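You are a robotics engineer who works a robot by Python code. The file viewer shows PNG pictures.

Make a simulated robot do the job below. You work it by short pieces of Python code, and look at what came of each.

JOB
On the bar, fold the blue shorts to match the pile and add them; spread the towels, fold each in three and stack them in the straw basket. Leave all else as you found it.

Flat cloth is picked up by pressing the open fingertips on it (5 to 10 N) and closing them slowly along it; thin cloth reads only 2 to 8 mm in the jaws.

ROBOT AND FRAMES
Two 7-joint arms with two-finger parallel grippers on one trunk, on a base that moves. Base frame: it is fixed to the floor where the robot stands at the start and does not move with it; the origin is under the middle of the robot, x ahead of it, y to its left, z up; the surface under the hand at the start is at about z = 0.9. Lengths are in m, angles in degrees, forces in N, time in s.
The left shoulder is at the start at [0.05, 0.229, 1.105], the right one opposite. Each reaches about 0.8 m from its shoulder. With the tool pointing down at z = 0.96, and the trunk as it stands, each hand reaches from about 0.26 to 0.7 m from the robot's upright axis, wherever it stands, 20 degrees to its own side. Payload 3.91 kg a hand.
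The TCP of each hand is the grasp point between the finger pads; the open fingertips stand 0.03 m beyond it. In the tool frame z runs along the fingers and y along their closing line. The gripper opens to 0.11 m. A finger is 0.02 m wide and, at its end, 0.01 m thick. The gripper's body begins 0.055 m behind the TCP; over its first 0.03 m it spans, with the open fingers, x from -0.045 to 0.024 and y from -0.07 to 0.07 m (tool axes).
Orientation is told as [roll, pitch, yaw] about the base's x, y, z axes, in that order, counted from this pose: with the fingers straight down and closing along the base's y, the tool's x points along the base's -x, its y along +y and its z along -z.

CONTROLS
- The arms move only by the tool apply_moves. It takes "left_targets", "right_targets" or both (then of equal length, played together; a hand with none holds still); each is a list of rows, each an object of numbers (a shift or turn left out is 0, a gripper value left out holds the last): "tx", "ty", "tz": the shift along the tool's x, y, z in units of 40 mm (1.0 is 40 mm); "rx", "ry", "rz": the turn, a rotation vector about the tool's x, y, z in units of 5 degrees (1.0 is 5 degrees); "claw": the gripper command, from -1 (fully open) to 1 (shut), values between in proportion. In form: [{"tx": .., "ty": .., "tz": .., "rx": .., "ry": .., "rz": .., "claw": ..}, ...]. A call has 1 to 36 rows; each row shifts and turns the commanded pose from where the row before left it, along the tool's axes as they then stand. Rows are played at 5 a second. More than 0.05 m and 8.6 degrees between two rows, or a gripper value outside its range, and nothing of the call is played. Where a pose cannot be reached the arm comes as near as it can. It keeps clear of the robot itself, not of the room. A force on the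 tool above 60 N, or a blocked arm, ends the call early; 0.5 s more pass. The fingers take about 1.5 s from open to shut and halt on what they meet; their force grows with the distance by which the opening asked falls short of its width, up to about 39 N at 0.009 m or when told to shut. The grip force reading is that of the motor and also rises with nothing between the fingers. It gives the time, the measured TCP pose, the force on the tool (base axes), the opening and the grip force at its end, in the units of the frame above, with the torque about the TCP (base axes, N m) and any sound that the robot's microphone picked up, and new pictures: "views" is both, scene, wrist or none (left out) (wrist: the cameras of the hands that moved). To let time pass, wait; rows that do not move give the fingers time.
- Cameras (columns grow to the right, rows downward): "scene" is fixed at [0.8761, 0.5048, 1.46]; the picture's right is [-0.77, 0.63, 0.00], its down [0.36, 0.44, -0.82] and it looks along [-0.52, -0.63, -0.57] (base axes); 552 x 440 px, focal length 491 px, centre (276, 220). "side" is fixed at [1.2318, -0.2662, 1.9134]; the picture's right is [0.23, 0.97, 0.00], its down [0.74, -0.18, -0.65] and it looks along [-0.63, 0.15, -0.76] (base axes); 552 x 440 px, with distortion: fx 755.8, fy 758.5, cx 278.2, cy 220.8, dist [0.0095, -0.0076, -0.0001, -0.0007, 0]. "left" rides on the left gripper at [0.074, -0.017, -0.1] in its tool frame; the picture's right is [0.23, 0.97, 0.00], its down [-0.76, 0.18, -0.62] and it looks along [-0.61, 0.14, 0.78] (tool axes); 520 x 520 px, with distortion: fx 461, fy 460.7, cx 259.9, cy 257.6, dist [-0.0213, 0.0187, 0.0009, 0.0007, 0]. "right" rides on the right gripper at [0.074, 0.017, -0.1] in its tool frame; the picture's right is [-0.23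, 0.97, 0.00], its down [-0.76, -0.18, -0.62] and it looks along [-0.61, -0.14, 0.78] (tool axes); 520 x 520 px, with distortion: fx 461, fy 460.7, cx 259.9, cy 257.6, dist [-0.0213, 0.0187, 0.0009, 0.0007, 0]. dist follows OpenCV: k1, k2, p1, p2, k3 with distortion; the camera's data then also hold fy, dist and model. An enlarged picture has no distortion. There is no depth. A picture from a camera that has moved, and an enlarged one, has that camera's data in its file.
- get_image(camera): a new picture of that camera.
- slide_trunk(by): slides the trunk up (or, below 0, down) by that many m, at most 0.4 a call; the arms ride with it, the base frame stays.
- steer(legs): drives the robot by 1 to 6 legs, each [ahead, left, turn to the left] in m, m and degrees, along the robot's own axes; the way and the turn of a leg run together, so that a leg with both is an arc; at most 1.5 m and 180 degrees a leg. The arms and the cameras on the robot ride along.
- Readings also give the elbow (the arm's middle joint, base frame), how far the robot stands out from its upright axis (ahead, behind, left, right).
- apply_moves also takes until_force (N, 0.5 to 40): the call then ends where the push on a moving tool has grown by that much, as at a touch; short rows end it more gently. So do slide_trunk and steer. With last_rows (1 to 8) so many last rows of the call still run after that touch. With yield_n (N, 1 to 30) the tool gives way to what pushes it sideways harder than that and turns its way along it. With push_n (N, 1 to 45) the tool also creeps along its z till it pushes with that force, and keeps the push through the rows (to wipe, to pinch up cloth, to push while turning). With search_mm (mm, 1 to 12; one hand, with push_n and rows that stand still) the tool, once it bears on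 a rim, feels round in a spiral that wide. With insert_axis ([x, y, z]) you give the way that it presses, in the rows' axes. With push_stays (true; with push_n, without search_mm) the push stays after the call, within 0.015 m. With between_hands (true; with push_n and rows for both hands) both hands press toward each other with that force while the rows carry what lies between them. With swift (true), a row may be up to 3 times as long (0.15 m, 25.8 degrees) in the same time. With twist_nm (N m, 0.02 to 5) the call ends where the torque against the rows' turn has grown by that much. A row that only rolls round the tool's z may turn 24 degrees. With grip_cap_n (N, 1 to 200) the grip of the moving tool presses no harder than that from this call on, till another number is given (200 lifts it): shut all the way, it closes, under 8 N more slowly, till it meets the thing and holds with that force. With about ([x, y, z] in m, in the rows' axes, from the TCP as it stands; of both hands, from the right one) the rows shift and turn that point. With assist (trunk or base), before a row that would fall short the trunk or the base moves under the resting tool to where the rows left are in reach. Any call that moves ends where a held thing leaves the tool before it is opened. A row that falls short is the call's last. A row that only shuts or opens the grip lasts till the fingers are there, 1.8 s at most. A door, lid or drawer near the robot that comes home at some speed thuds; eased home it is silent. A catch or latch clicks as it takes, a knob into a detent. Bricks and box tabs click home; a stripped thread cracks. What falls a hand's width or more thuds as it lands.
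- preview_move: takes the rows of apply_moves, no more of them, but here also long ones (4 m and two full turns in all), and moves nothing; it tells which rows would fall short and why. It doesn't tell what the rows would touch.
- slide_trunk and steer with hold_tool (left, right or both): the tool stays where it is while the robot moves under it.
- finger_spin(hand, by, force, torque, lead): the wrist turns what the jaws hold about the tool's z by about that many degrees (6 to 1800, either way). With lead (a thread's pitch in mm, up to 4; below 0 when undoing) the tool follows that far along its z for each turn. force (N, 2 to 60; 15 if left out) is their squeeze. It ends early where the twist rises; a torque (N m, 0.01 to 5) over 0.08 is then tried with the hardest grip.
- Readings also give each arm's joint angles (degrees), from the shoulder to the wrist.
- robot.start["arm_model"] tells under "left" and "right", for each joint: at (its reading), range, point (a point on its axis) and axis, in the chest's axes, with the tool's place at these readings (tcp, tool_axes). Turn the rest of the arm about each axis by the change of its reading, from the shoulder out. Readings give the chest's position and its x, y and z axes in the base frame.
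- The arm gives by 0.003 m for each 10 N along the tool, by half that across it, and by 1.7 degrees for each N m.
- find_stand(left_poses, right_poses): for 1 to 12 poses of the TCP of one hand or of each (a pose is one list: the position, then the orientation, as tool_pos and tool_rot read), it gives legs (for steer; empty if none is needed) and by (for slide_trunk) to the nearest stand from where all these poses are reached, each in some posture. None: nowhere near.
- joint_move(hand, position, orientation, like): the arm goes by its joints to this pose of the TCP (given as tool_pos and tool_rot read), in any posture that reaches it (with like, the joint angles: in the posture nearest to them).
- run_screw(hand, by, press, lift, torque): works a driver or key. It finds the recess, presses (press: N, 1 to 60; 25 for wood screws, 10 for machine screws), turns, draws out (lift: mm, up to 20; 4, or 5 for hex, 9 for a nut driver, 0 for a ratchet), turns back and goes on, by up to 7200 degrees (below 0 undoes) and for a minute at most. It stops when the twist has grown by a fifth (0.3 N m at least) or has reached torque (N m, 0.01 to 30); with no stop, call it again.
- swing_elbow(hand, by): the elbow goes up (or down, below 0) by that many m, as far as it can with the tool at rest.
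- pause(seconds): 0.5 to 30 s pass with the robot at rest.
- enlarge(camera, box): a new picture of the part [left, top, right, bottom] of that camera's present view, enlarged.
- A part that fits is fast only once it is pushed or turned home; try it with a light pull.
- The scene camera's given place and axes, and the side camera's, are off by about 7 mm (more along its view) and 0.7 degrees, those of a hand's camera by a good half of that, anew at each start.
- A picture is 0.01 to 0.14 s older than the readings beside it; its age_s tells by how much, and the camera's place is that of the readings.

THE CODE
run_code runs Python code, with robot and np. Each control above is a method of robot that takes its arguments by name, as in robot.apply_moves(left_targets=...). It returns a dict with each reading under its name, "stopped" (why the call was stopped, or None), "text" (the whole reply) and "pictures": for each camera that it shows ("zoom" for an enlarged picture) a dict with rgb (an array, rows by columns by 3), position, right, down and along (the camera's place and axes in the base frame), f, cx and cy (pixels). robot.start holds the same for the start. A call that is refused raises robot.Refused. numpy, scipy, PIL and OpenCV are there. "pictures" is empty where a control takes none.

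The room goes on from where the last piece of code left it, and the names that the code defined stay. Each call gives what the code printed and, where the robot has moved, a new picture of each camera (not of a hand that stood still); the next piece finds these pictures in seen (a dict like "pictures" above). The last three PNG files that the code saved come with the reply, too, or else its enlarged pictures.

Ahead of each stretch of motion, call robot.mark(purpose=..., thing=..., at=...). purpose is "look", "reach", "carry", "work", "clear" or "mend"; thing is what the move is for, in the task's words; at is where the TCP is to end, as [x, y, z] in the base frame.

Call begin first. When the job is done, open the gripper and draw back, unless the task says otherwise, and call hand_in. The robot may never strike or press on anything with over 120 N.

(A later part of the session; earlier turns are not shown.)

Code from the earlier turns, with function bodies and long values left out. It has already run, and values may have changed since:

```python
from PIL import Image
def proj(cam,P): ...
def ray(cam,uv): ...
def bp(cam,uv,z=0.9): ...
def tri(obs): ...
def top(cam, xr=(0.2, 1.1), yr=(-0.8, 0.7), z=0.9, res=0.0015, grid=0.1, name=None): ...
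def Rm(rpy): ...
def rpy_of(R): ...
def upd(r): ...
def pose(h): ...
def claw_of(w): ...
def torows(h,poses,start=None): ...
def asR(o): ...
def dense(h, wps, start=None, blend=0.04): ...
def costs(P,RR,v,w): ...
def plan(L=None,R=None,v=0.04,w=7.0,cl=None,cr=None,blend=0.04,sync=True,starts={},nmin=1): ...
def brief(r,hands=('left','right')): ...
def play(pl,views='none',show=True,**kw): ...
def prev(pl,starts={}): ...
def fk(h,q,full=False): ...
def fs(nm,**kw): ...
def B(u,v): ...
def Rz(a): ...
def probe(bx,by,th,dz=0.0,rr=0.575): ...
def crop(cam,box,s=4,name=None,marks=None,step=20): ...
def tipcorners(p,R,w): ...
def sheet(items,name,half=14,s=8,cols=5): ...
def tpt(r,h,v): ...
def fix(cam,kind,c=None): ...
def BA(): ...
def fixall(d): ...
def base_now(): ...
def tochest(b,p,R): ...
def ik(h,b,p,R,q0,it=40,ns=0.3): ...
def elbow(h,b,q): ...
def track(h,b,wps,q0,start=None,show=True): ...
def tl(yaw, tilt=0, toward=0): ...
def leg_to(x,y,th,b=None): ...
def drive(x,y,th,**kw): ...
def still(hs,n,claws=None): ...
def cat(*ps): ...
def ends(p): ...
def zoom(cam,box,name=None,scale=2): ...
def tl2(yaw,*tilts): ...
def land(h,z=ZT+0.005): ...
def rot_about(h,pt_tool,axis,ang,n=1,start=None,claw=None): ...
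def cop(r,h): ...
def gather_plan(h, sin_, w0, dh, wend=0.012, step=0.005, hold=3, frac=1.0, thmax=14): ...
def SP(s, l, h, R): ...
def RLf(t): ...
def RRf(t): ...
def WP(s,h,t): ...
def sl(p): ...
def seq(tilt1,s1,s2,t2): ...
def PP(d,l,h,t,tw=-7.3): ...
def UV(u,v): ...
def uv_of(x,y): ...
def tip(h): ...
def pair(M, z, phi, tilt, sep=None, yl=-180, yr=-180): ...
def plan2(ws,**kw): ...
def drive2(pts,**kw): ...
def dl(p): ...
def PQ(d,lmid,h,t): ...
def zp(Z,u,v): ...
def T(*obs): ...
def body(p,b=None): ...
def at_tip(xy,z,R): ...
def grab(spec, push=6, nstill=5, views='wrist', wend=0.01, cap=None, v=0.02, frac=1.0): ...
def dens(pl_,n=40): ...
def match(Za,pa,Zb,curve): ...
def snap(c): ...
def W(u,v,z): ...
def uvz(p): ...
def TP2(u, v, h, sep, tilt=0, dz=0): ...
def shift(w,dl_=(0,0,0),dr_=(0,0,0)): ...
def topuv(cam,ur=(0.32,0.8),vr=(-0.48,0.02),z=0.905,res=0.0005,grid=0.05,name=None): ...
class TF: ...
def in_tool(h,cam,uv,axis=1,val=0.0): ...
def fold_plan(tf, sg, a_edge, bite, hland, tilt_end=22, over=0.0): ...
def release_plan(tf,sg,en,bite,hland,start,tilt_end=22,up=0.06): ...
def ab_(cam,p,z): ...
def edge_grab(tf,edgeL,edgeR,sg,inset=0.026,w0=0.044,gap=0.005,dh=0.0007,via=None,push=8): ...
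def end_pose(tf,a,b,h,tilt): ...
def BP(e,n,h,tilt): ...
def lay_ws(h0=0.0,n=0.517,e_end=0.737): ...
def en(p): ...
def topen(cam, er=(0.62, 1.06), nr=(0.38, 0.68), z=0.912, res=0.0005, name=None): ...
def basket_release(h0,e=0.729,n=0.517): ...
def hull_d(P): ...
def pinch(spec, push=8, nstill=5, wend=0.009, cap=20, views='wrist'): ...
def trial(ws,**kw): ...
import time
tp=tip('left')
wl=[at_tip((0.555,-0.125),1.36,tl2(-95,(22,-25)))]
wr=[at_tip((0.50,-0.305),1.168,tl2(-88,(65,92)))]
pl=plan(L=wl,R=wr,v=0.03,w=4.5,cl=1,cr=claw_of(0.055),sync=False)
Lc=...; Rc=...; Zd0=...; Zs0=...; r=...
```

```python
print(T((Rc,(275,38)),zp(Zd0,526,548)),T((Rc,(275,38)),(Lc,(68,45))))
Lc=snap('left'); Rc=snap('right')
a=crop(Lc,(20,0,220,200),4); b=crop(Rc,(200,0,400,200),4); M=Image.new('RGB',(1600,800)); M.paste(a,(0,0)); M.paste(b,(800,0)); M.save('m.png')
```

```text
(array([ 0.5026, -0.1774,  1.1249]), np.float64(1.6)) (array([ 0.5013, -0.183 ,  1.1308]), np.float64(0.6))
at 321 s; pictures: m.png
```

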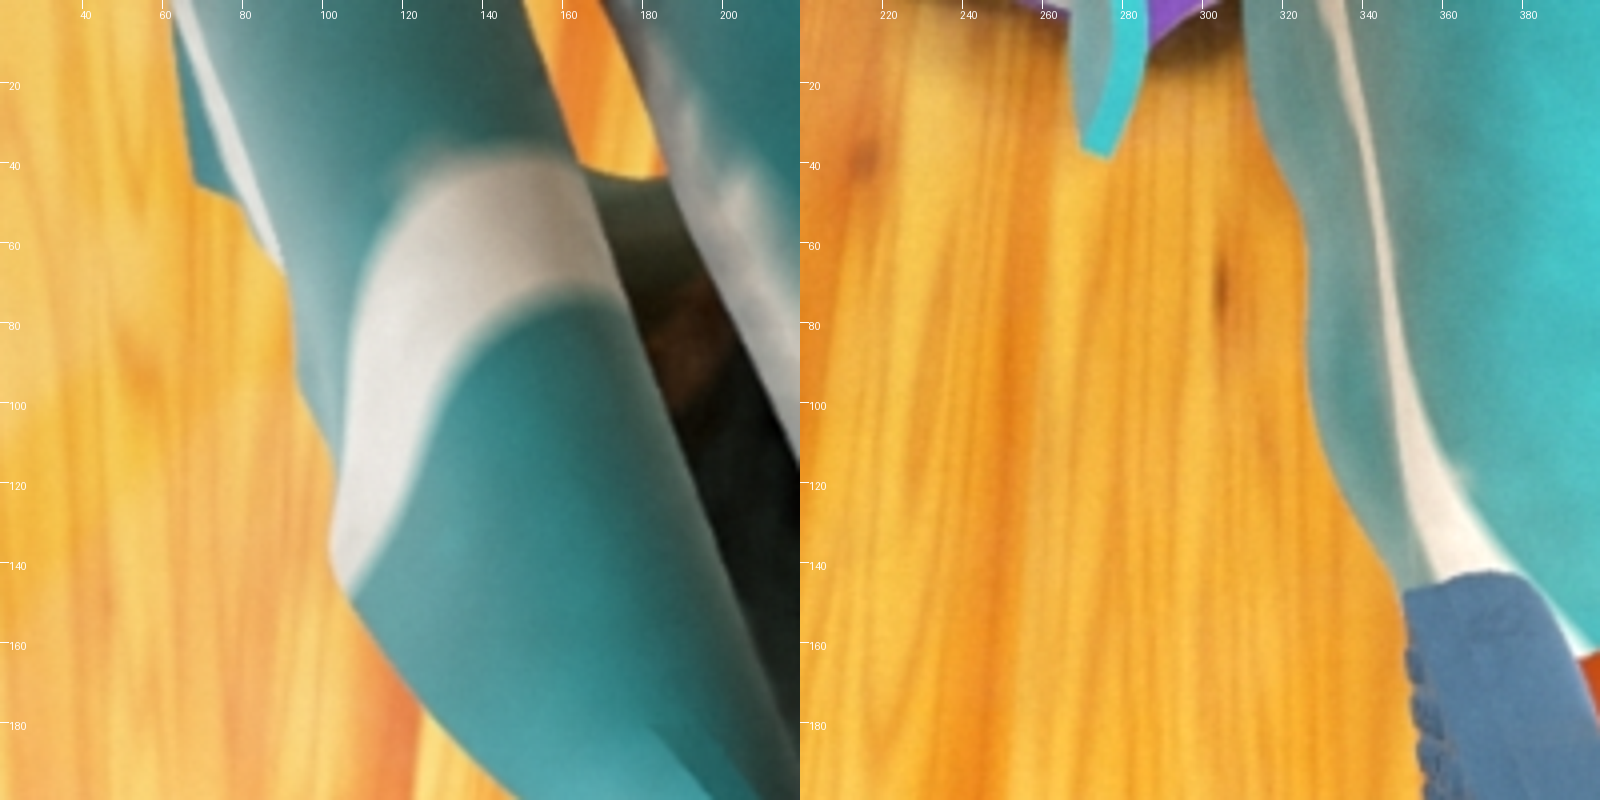

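```python
Dc=np.array([0.5015,-0.180,1.128]); Rg=tl2(-88,(72,92)); Pg=Dc+[0,0.005,0.027]
robot.mark(purpose='reach',thing='teal towel, second corner',at=Pg.tolist())
pl=plan(R=[(Pg-Rg[:,2]*0.07,Rg),(Pg,Rg)],v=0.02,cr=claw_of(0.036),blend=0.02); r=prev(pl); assert 'short' not in r['text']
r=play(pl,views='wrist')
zoom('side',(150,90,310,250),'d.png',2)
```

```text
10 rows: every row is in reach
t=323.0 stopped=None
 right p=[0.5019, -0.175, 1.1549] r=[-0.4, 72.1, -88.1] F=[1.3, 0.5, -0.5] w=0.0362 g=0.1 j=[102, 28, -97, 100, -20, 32, -65]
 base [0.0717, -0.2216, -6.3] chest [0.0742, -0.2224, 1.1679]
  > right joints allow a turn about the tool's z of: [290.0, -140.0]
  > stops so far: 2, the hardest at 105 N
at 323 s; pictures: scene, right, side, d.png
```

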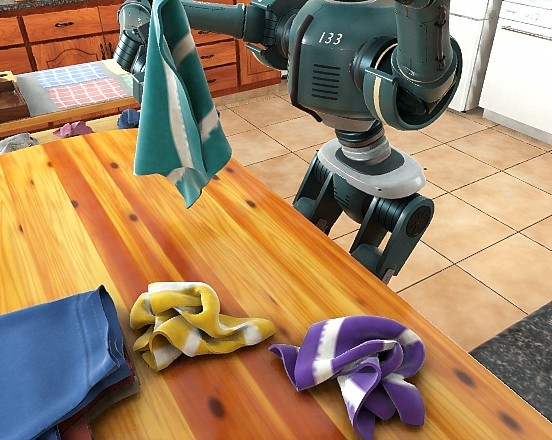

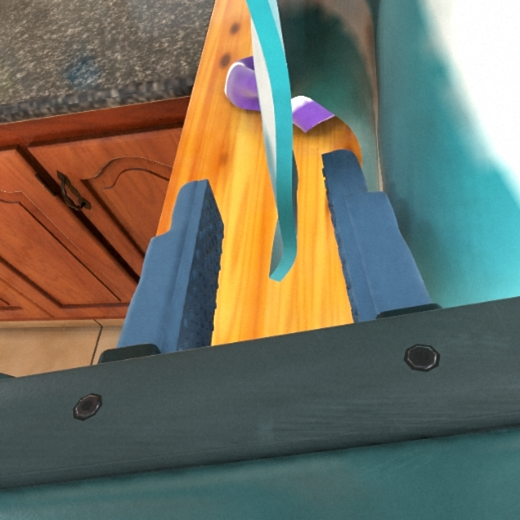

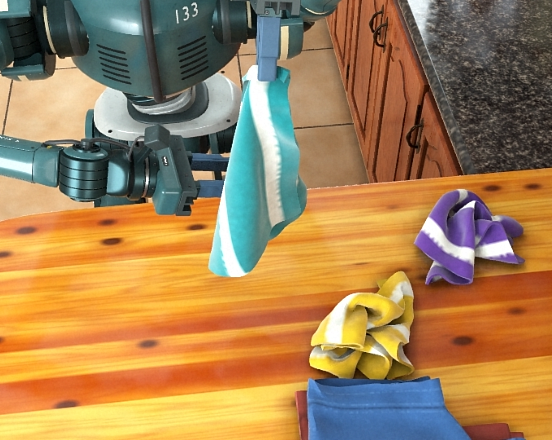

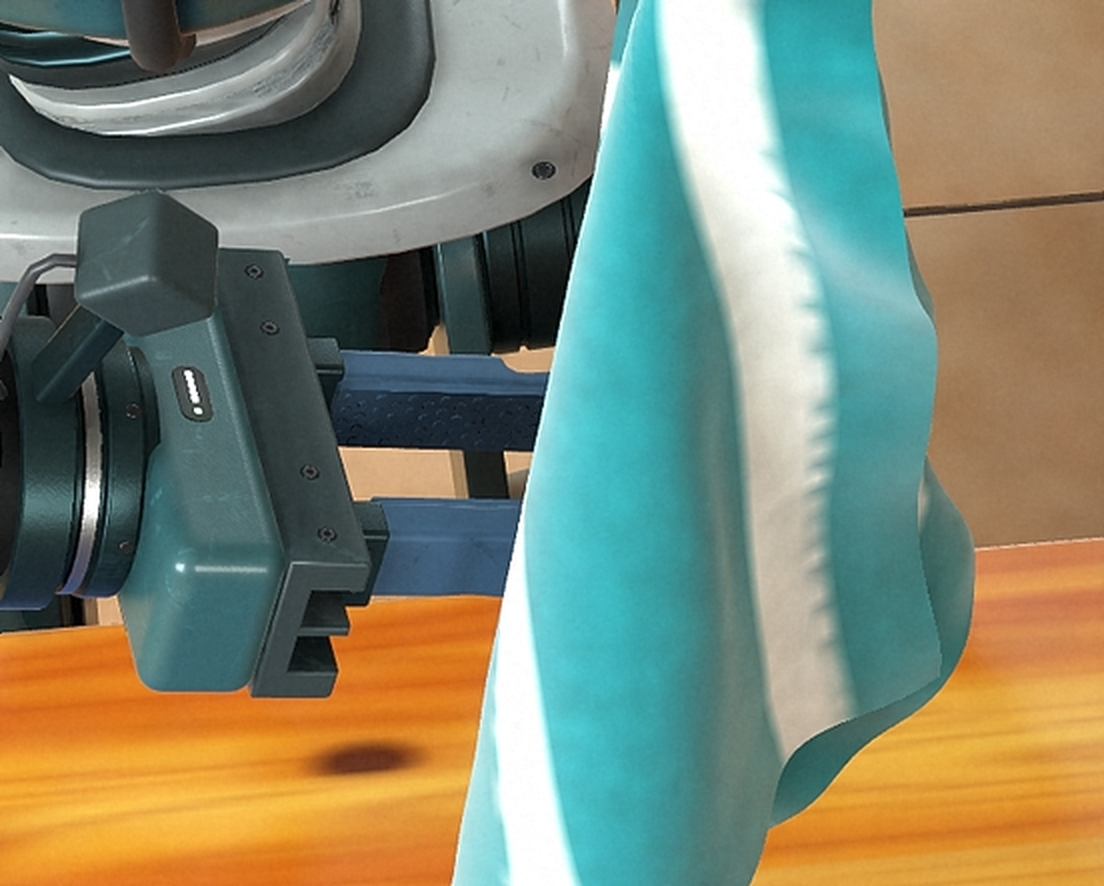

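```python
Lc=snap('left'); Rc=snap('right')
p_,R_=pose('right')
mk=np.array([p_+R_@np.array([x,0,z]) for x in(-.01,.01) for z in(0,0.015,.03)])
a=crop(Lc,(0,0,200,200),4,marks=proj(Lc,mk)[0]); b=crop(Rc,(180,100,380,300),4,marks=proj(Rc,mk)[0]); M=Image.new('RGB',(1600,800)); M.paste(a,(0,0)); M.paste(b,(800,0)); M.save('m.png')
print(proj(Rc,Dc[None])[0],proj(Lc,Dc[None])[0])
```

```text
[[289.9719685 305.0936456]] [[68.61355414 38.66436274]]
at 324 s; pictures: m.png
```

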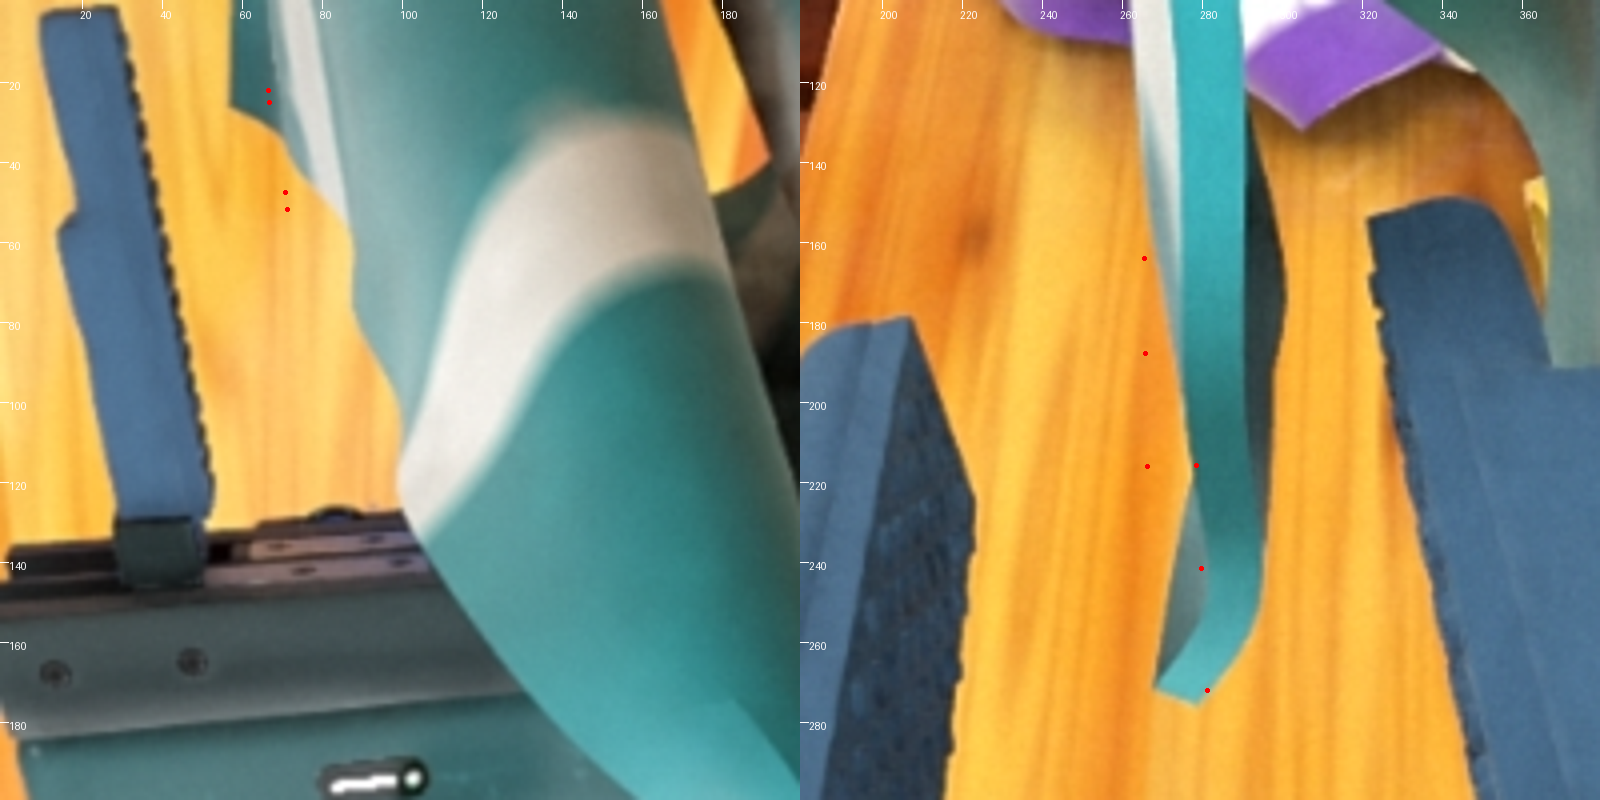

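```python
Dn,e=T((Lc,(57,26)),(Rc,(273,274))); print(Dn,e,np.round(R_.T@(Dn-p_),4))
pl=plan(R=[(p_+np.array([0,0.010,-0.002]),R_)],v=0.005,cr=claw_of(0.026),nmin=2)
pl['right']+=[(pl['right'][-1][0],R_,c_) for c_ in (claw_of(0.016),claw_of(0.008),1.0,1.0)]
r=play(pl,views='wrist',grip_cap_n=20)
zoom('right',(180,100,380,330),'r.png',2)
```

```text
[ 0.4962 -0.17    1.1319] 0.9 [-0.0203 -0.0054  0.012 ]
t=326.5 stopped=None
 right p=[0.5017, -0.1649, 1.1536] r=[-0.5, 72.1, -88.3] F=[1.0, 0.5, -0.5] w=0.0035 g=20.5 j=[102, 27, -97, 99, -20, 31, -64]
 base [0.0717, -0.2216, -6.3] chest [0.0742, -0.2224, 1.1679]
  > right joints allow a turn about the tool's z of: [300.0, -140.0]
  > stops so far: 2, the hardest at 105 N
at 327 s; pictures: scene, right, side, r.png
```

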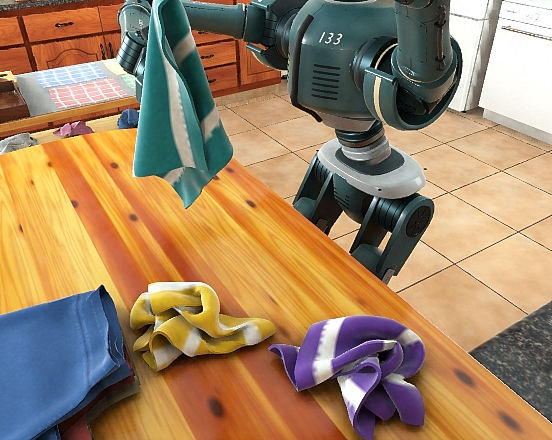

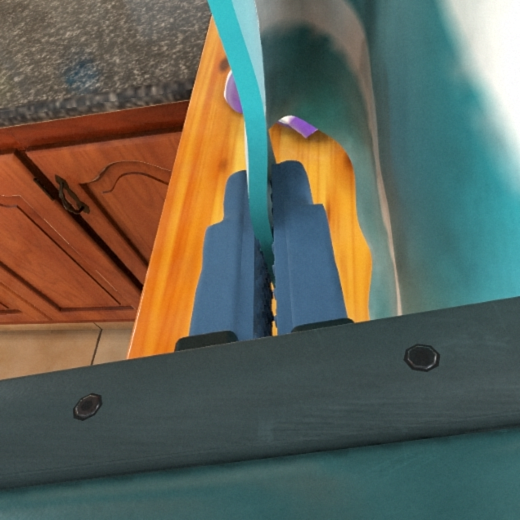

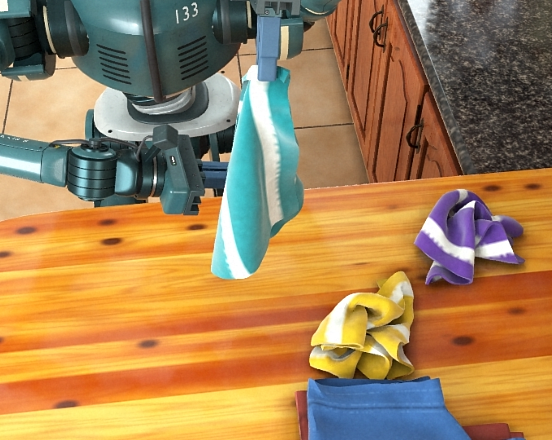

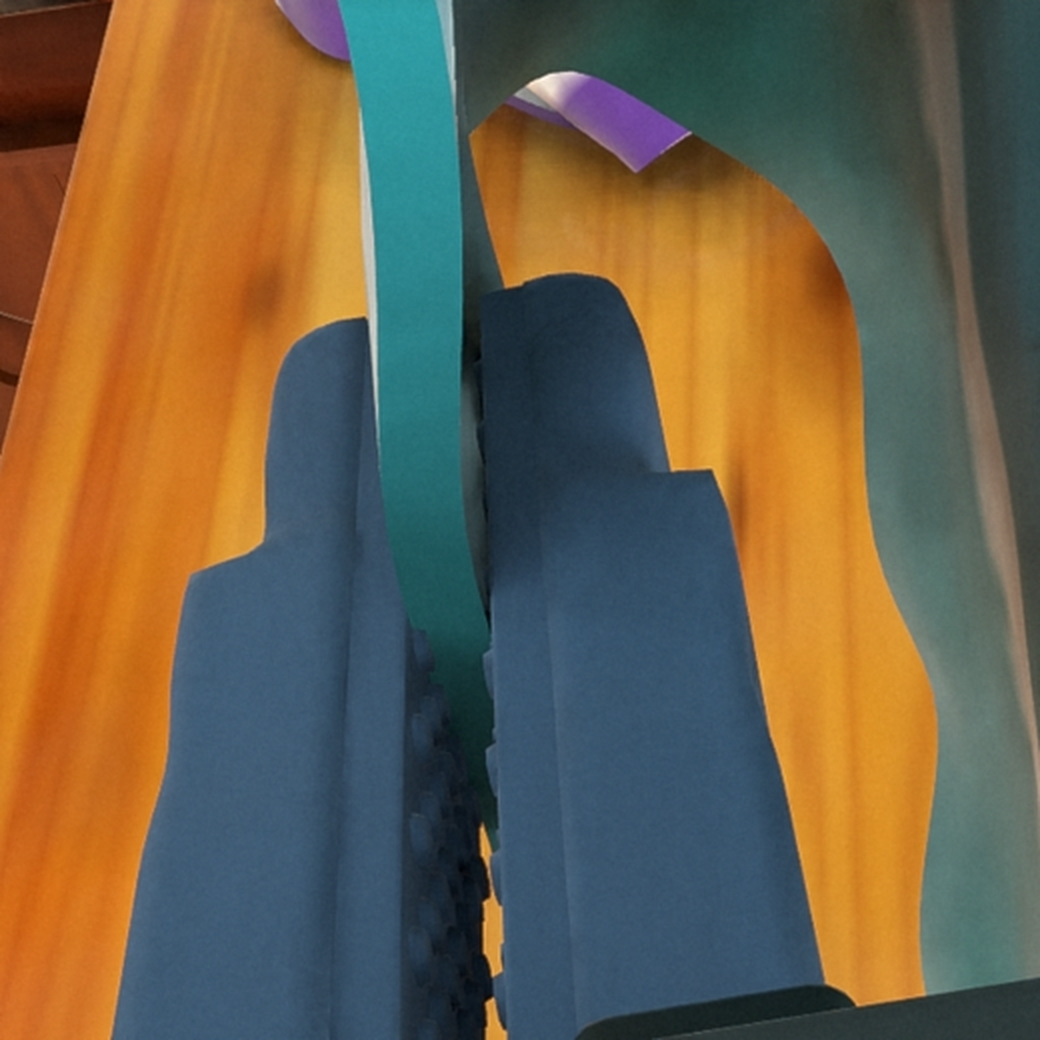

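```python
VC=-0.235
fin=TP2(0.62,-0.23,0.35,0.222,10)
mid=[at_tip((0.585,-0.15),1.315,tl2(-96,(17,-15))),at_tip((0.545,-0.285),1.185,tl2(-92,(38,85)))]
pl=plan2([mid,fin],v=0.025,w=6,cl=1,cr=1,blend=0.05)
d=[np.linalg.norm((a[0]+a[1][:,2]*0.02)-(b[0]+b[1][:,2]*0.02)) for a,b in zip(pl['left'],pl['right'])]; print(np.round(d,3))
r=prev(pl); assert 'short' not in r['text']
robot.mark(purpose='work',thing='teal towel, spread',at=fin[0][0].tolist())
r=play(pl,views='wrist')
zoom('side',(30,60,330,330),'d.png',2)
```

```text
[0.223 0.212 0.204 0.198 0.195 0.193 0.192 0.192 0.193 0.195 0.2   0.207
 0.217 0.222]
14 rows: every row is in reach
t=330.3 stopped=None
 left p=[0.5982, -0.1847, 1.2848] r=[10.2, 0.1, -96.0] F=[0.0, -0.5, -0.1] w=0.0045 g=18.7 j=[128, 16, -96, 61, 113, -104, -43]
 right p=[0.5741, -0.4066, 1.2831] r=[9.9, -0.1, -96.4] F=[0.4, 0.5, -0.4] w=0.0035 g=20.4 j=[143, 15, -125, 64, -45, 92, -54]
 base [0.0717, -0.2216, -6.3] chest [0.0743, -0.2224, 1.168]
  > left joints allow a turn about the tool's z of: [130.0, -230.0]
  > right joints allow a turn about the tool's z of: [230.0, -120.0]
  > stops so far: 2, the hardest at 105 N
at 330 s; pictures: scene, right, left, side, d.png
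```

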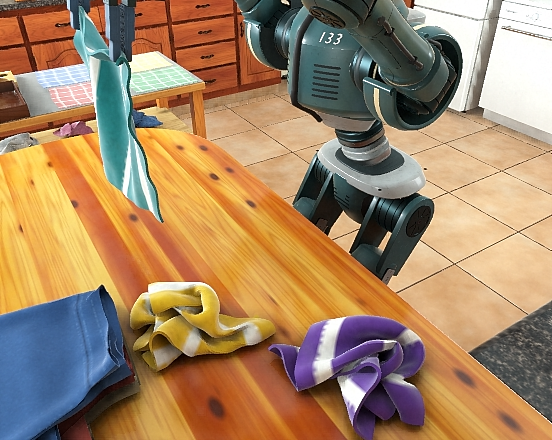

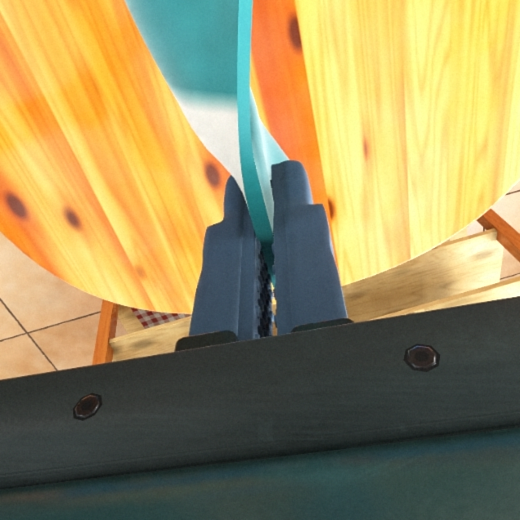

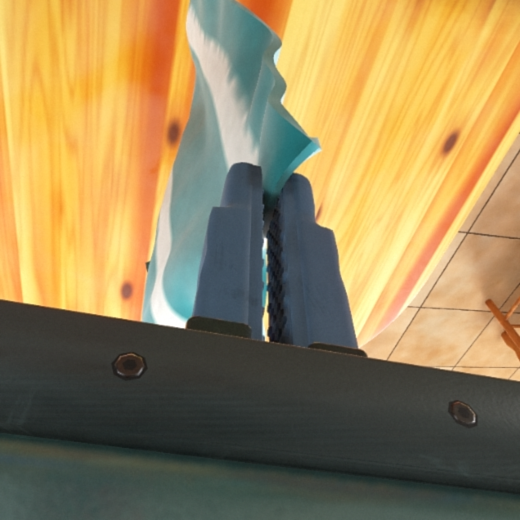

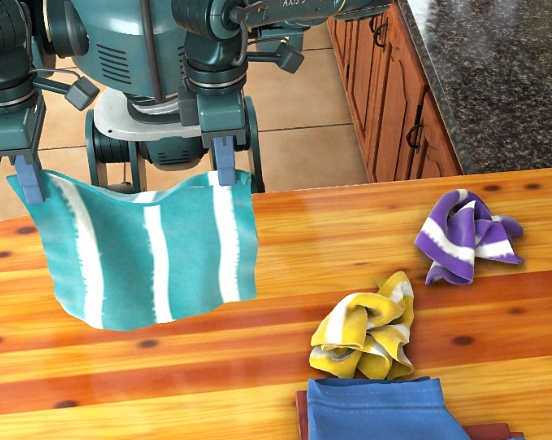

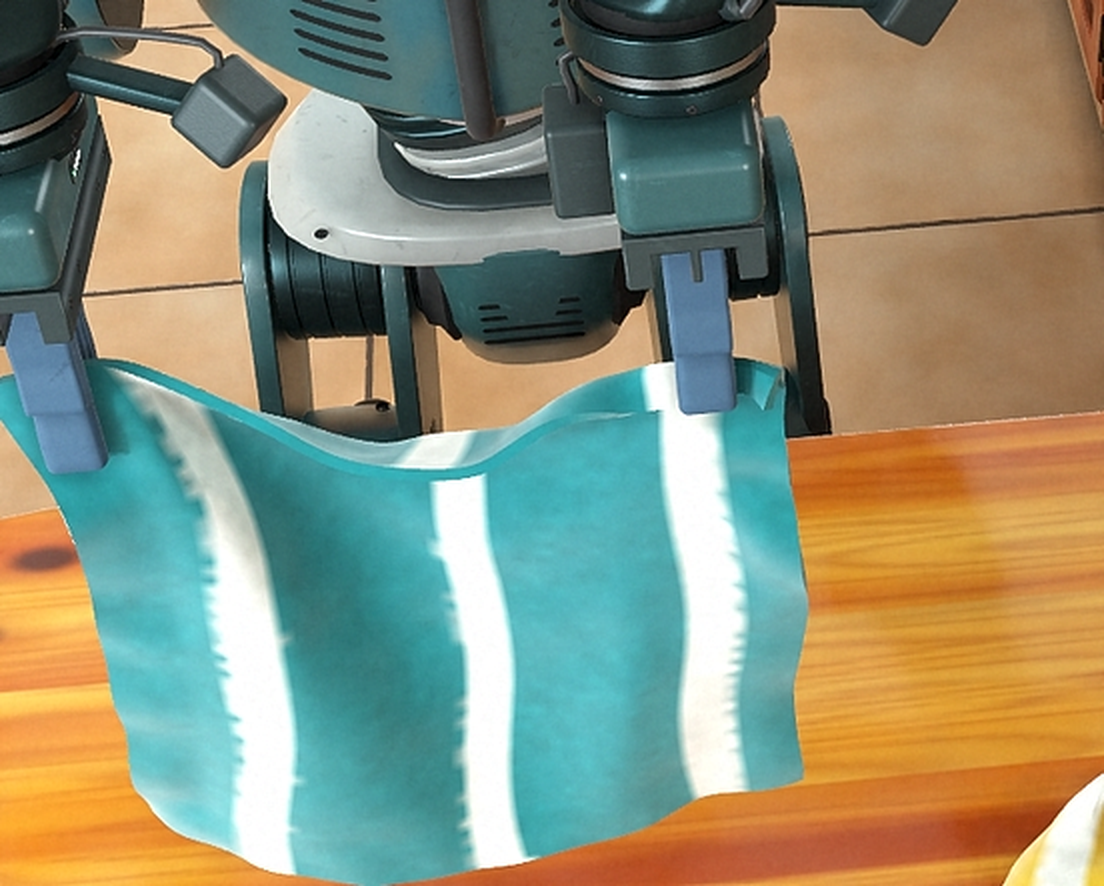

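```python
sep=0.236
def spread_ws(sep):
    return [TP2(0.50,VC,0.35,sep,12),TP2(0.40,VC,0.345,sep,12),TP2(0.355,VC,0.305,sep,10),TP2(0.39,VC,0.25,sep,6),TP2(0.52,VC,0.125,sep,2),TP2(0.63,VC,0.04,sep,0),TP2(0.69,VC,0.012,sep,0)]
pl=plan2(spread_ws(sep),v=0.024,w=6,cl=1,cr=1,blend=0.03); r=prev(pl); assert 'short' not in r['text']
robot.mark(purpose='work',thing='teal towel, spread',at=pl['left'][-1][0].tolist())
r=play(pl,views='wrist')
Dn=snap('side'); topuv(Dn,name='t.png')
```

```text
32 rows: every row is in reach
t=339.8 stopped=None
 left p=[0.672, -0.1915, 0.948] r=[-0.1, -0.3, -96.3] F=[-0.4, -0.3, 0.9] w=0.0048 g=19.0 j=[96, 12, -109, 56, 105, -79, -49]
 right p=[0.648, -0.4243, 0.9459] r=[0.5, 0.1, -95.9] F=[0.4, 0.4, -0.1] w=0.0035 g=20.1 j=[99, 17, -115, 60, -71, 75, -52]
 base [0.0716, -0.2216, -6.3] chest [0.074, -0.2224, 1.1672]
  > left joints allow a turn about the tool's z of: [120.0, -230.0]
  > right joints allow a turn about the tool's z of: [230.0, -120.0]
  > stops so far: 2, the hardest at 105 N
at 340 s; pictures: scene, right, left, side, t.png
```

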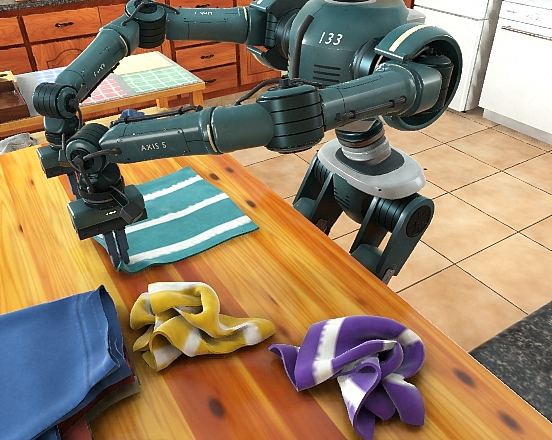

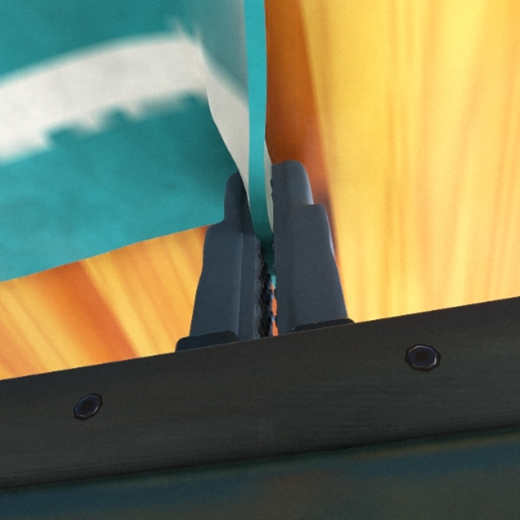

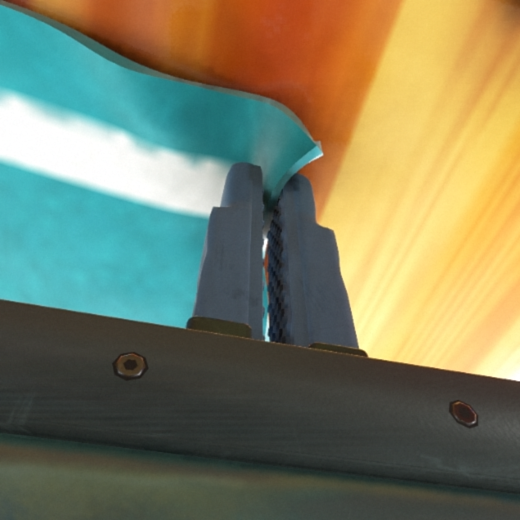

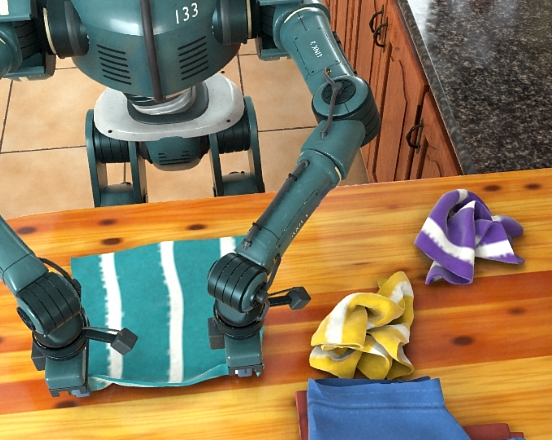

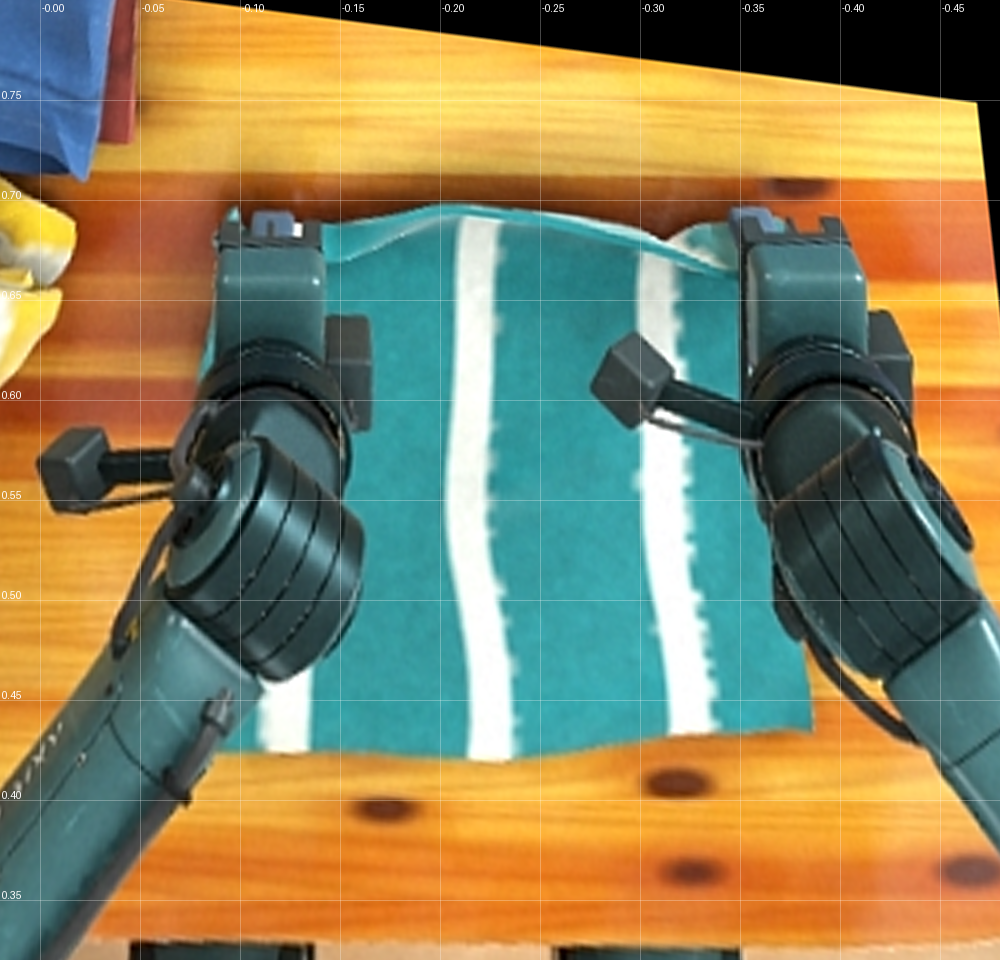

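```python
def spread_release(sep):
    p1=plan2([TP2(0.698,VC,0.012,sep,0)],cl=claw_of(0.028),cr=claw_of(0.028),nmin=3)
    p2=plan2([TP2(0.745,VC,0.010,sep,4),TP2(0.755,VC,0.05,sep,6)],v=0.016,blend=0.01,starts=ends(p1))
    p3=plan2([TP2(0.70,VC,0.09,sep,3),TP2(0.42,VC,0.085,0.25,0)],v=0.04,blend=0.03,cl=claw_of(0.044),cr=claw_of(0.044),starts=ends(p2))
    return cat(p1,p2),p3
pa,pb=spread_release(sep); r=prev(cat(pa,pb)); assert 'short' not in r['text']
robot.mark(purpose='clear',thing='teal towel',at=pb['left'][-1][0].tolist())
r=play(cat(pa,pb),views='wrist')
Dn=snap('side'); topuv(Dn,name='t.png'); Sn=snap('scene'); topuv(Sn,name='t2.png')
```

```text
20 rows: every row is in reach
t=344.3 stopped=None
 left p=[0.4065, -0.1539, 1.0206] r=[0.1, -0.1, -96.4] F=[0.0, -0.3, 0.2] w=0.0438 g=0.1 j=[117, 36, -109, 128, 106, -75, -3]
 right p=[0.3796, -0.4022, 1.0198] r=[-0.3, -0.1, -96.4] F=[0.6, 0.1, -0.3] w=0.0445 g=0.1 j=[124, 42, -117, 131, -72, 72, -10]
 base [0.0717, -0.2216, -6.3] chest [0.0743, -0.2222, 1.168]
  > left joints allow a turn about the tool's z of: [170.0, -200.0]
  > right joints allow a turn about the tool's z of: [200.0, -160.0]
  > stops so far: 2, the hardest at 105 N
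at 344 s; pictures: scene, right, left, side, t.png, t2.png
```

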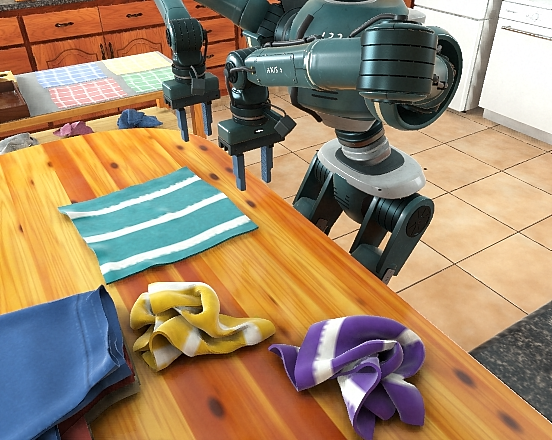

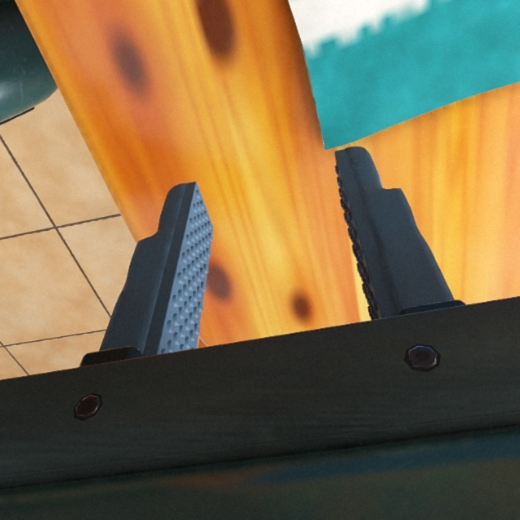

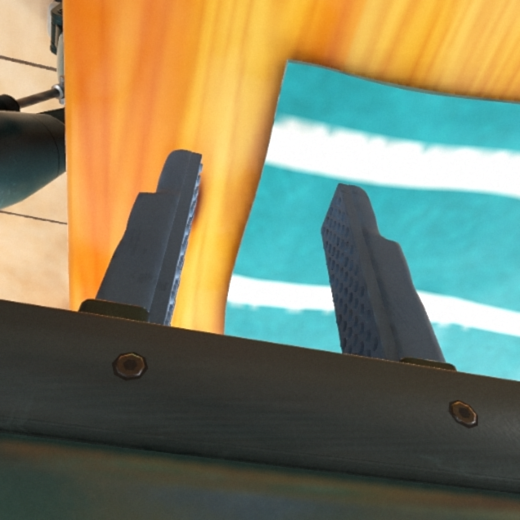

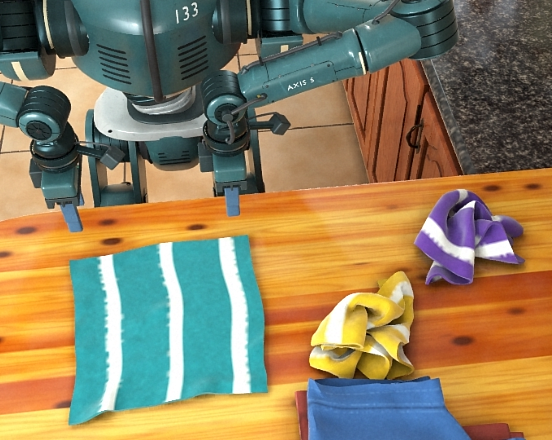

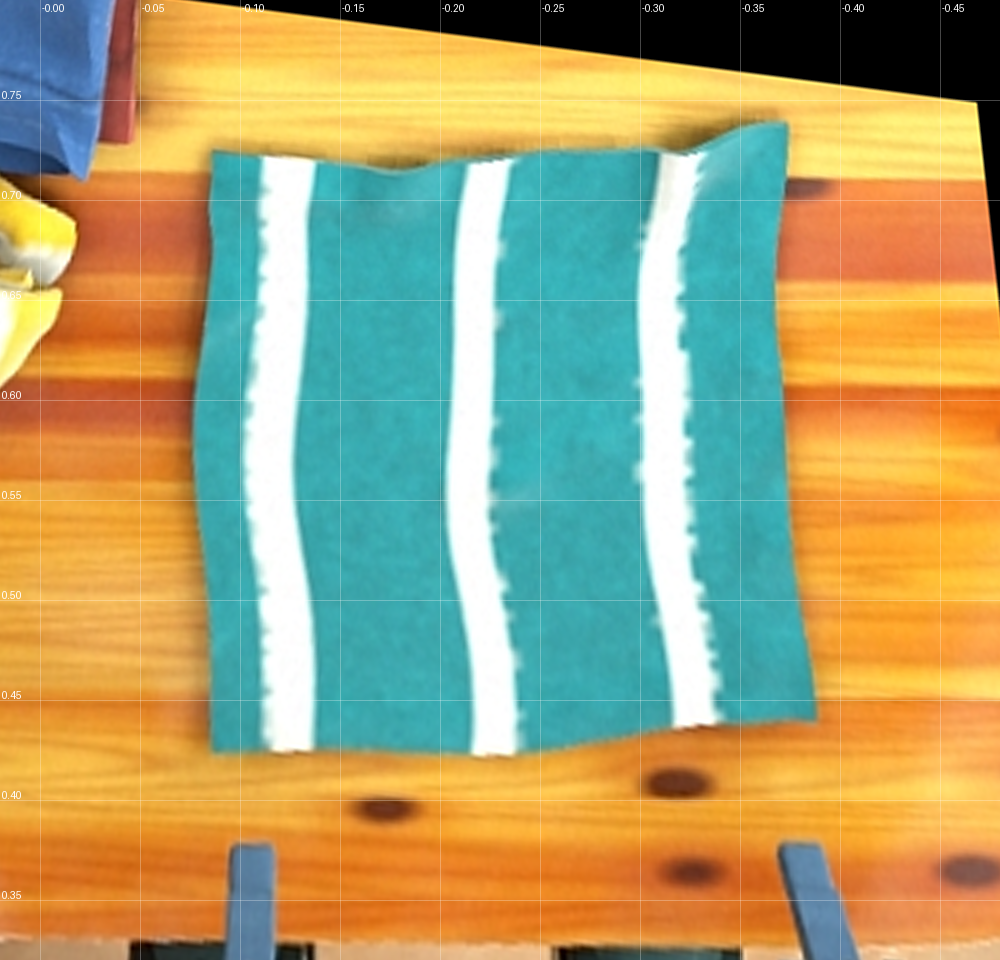

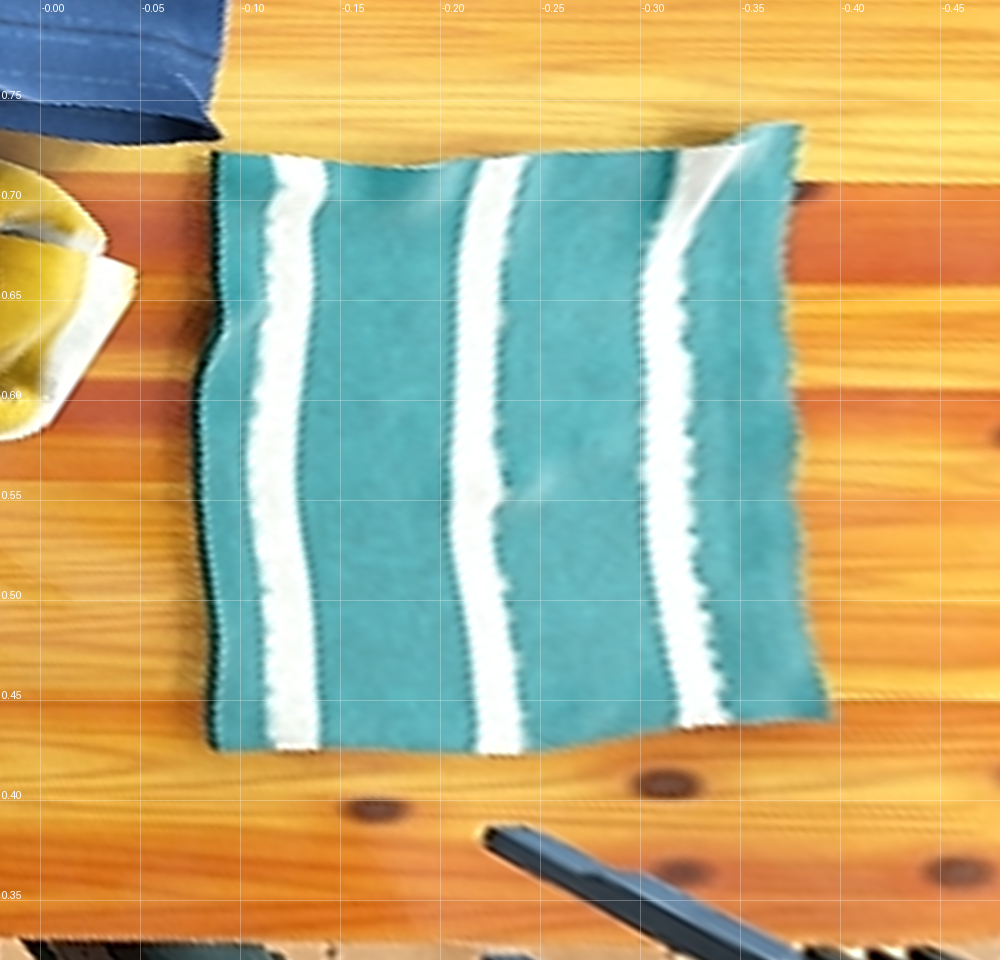

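```python
Lc=snap('left'); Rc=snap('right')
for nm,cm,px in (('NL',Lc,(288,61)),('NLe',Lc,(272,130)),('NR',Rc,(325,149)),('NRe',Rc,(308,70)),('NLd',Dn,(248,235)),('NRd',Dn,(69,261)),('FLd',Dn,(267.5,392.5)),('FRd',Dn,(68.5,425))):
    print(nm,np.round(uvz(bp(cm,px,0.906)),4))
```

```text
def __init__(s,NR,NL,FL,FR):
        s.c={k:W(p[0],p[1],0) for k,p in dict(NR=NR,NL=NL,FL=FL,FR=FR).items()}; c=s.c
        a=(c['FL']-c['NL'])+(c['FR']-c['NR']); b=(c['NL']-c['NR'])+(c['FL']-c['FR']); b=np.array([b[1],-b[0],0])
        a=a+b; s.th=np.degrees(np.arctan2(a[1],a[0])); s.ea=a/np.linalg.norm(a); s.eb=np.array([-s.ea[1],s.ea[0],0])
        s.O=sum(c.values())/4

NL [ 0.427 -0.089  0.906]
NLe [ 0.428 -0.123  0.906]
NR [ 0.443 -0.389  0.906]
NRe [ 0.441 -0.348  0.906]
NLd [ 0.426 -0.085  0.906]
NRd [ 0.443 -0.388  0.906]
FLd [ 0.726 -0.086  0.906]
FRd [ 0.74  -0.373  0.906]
at 344 s; pictures: none, as the robot has not moved
```

```python
tf=TF((0.442,-0.389),(0.426,-0.087),(0.726,-0.086),(0.740,-0.374)); print(tf.th,{k:np.round(tf.ab(v),4) for k,v in tf.c.items()})
eL=(tf.ab(W(0.4275,-0.115,0))[0],tf.ab(W(0.427,-0.089,0))[1]); eR=(tf.ab(W(0.442,-0.363,0))[0],tf.ab(W(0.443,-0.389,0))[1]); print(eL,eR)
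robot.mark(purpose='reach',thing='teal towel, near edge',at=tf.hand('left',eL[0]+0.017,eL[1]-0.026,0,0)[0].tolist())
r=edge_grab(tf,eL,eR,1)
print(tf.ab(tip('left')),tf.ab(tip('right')))
```

```text
-3.982584283896381 {'NR': array([-0.1474, -0.1494]), 'NL': array([-0.1517,  0.153 ]), 'FL': array([0.1481, 0.1424]), 'FR': array([ 0.151, -0.146])}
(np.float64(-0.15127889364796052), np.float64(0.15094665103455768)) (np.float64(-0.1463852543447266), np.float64(-0.149447774231814))
t=350.0 stopped=None
 left p=[0.4448, -0.1631, 0.9364] r=[2.6, -0.2, -93.8] F=[-2.0, -0.9, 8.2] w=0.0054 g=20.4 j=[107, 31, -117, 122, 91, -67, 0]
 right p=[0.4326, -0.4104, 0.9357] r=[2.3, -0.3, -94.2] F=[-1.5, 0.5, 8.5] w=0.0045 g=19.6 j=[112, 38, -124, 121, -87, 64, -14]
 base [0.0716, -0.2216, -6.3] chest [0.073, -0.2222, 1.1676]
  > left joints allow a turn about the tool's z of: [170.0, -170.0]
  > right joints allow a turn about the tool's z of: [190.0, -150.0]
  > stops so far: 2, the hardest at 105 N
[-0.11759431  0.12448768] [-0.11274693 -0.12312372]
at 350 s; pictures: scene, right, left, side
```

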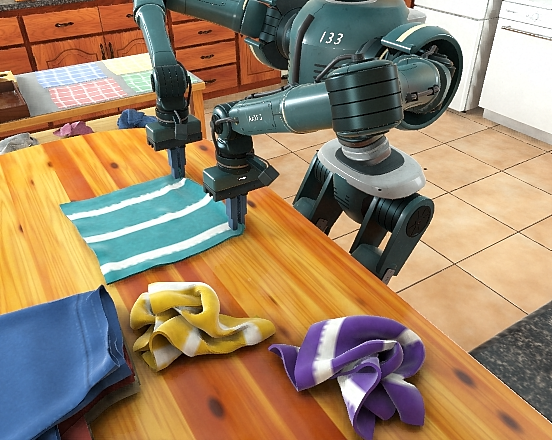

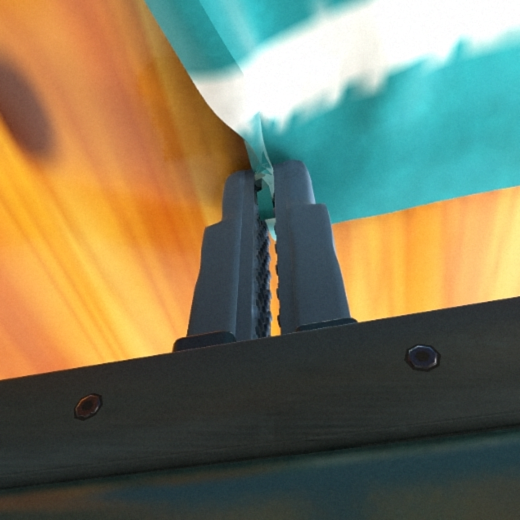

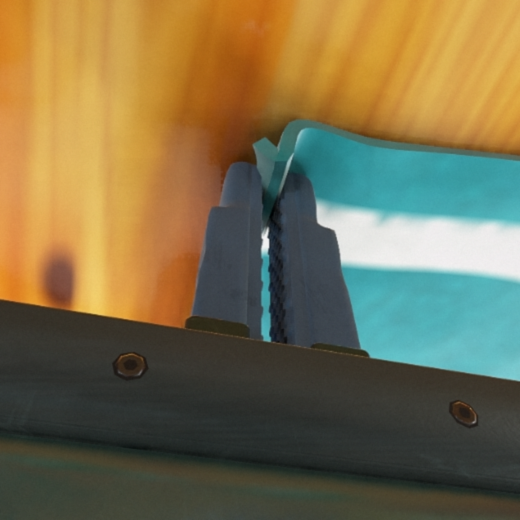

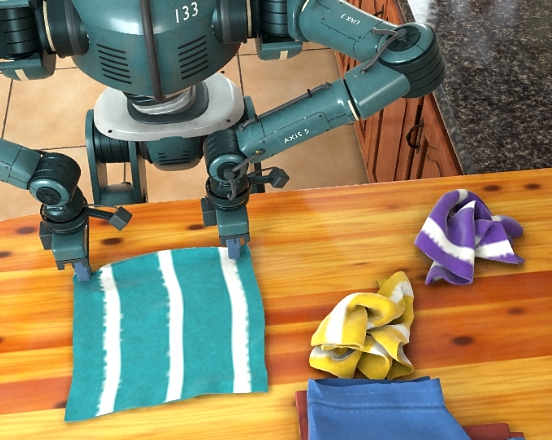

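```python
zoom('right',(190,90,350,260),'r.png',2); zoom('side',(40,230,280,440),'d.png',2); zoom('scene',(140,150,270,260),'s.png',2)
```

```text
at 350 s; pictures: r.png, d.png, s.png
```

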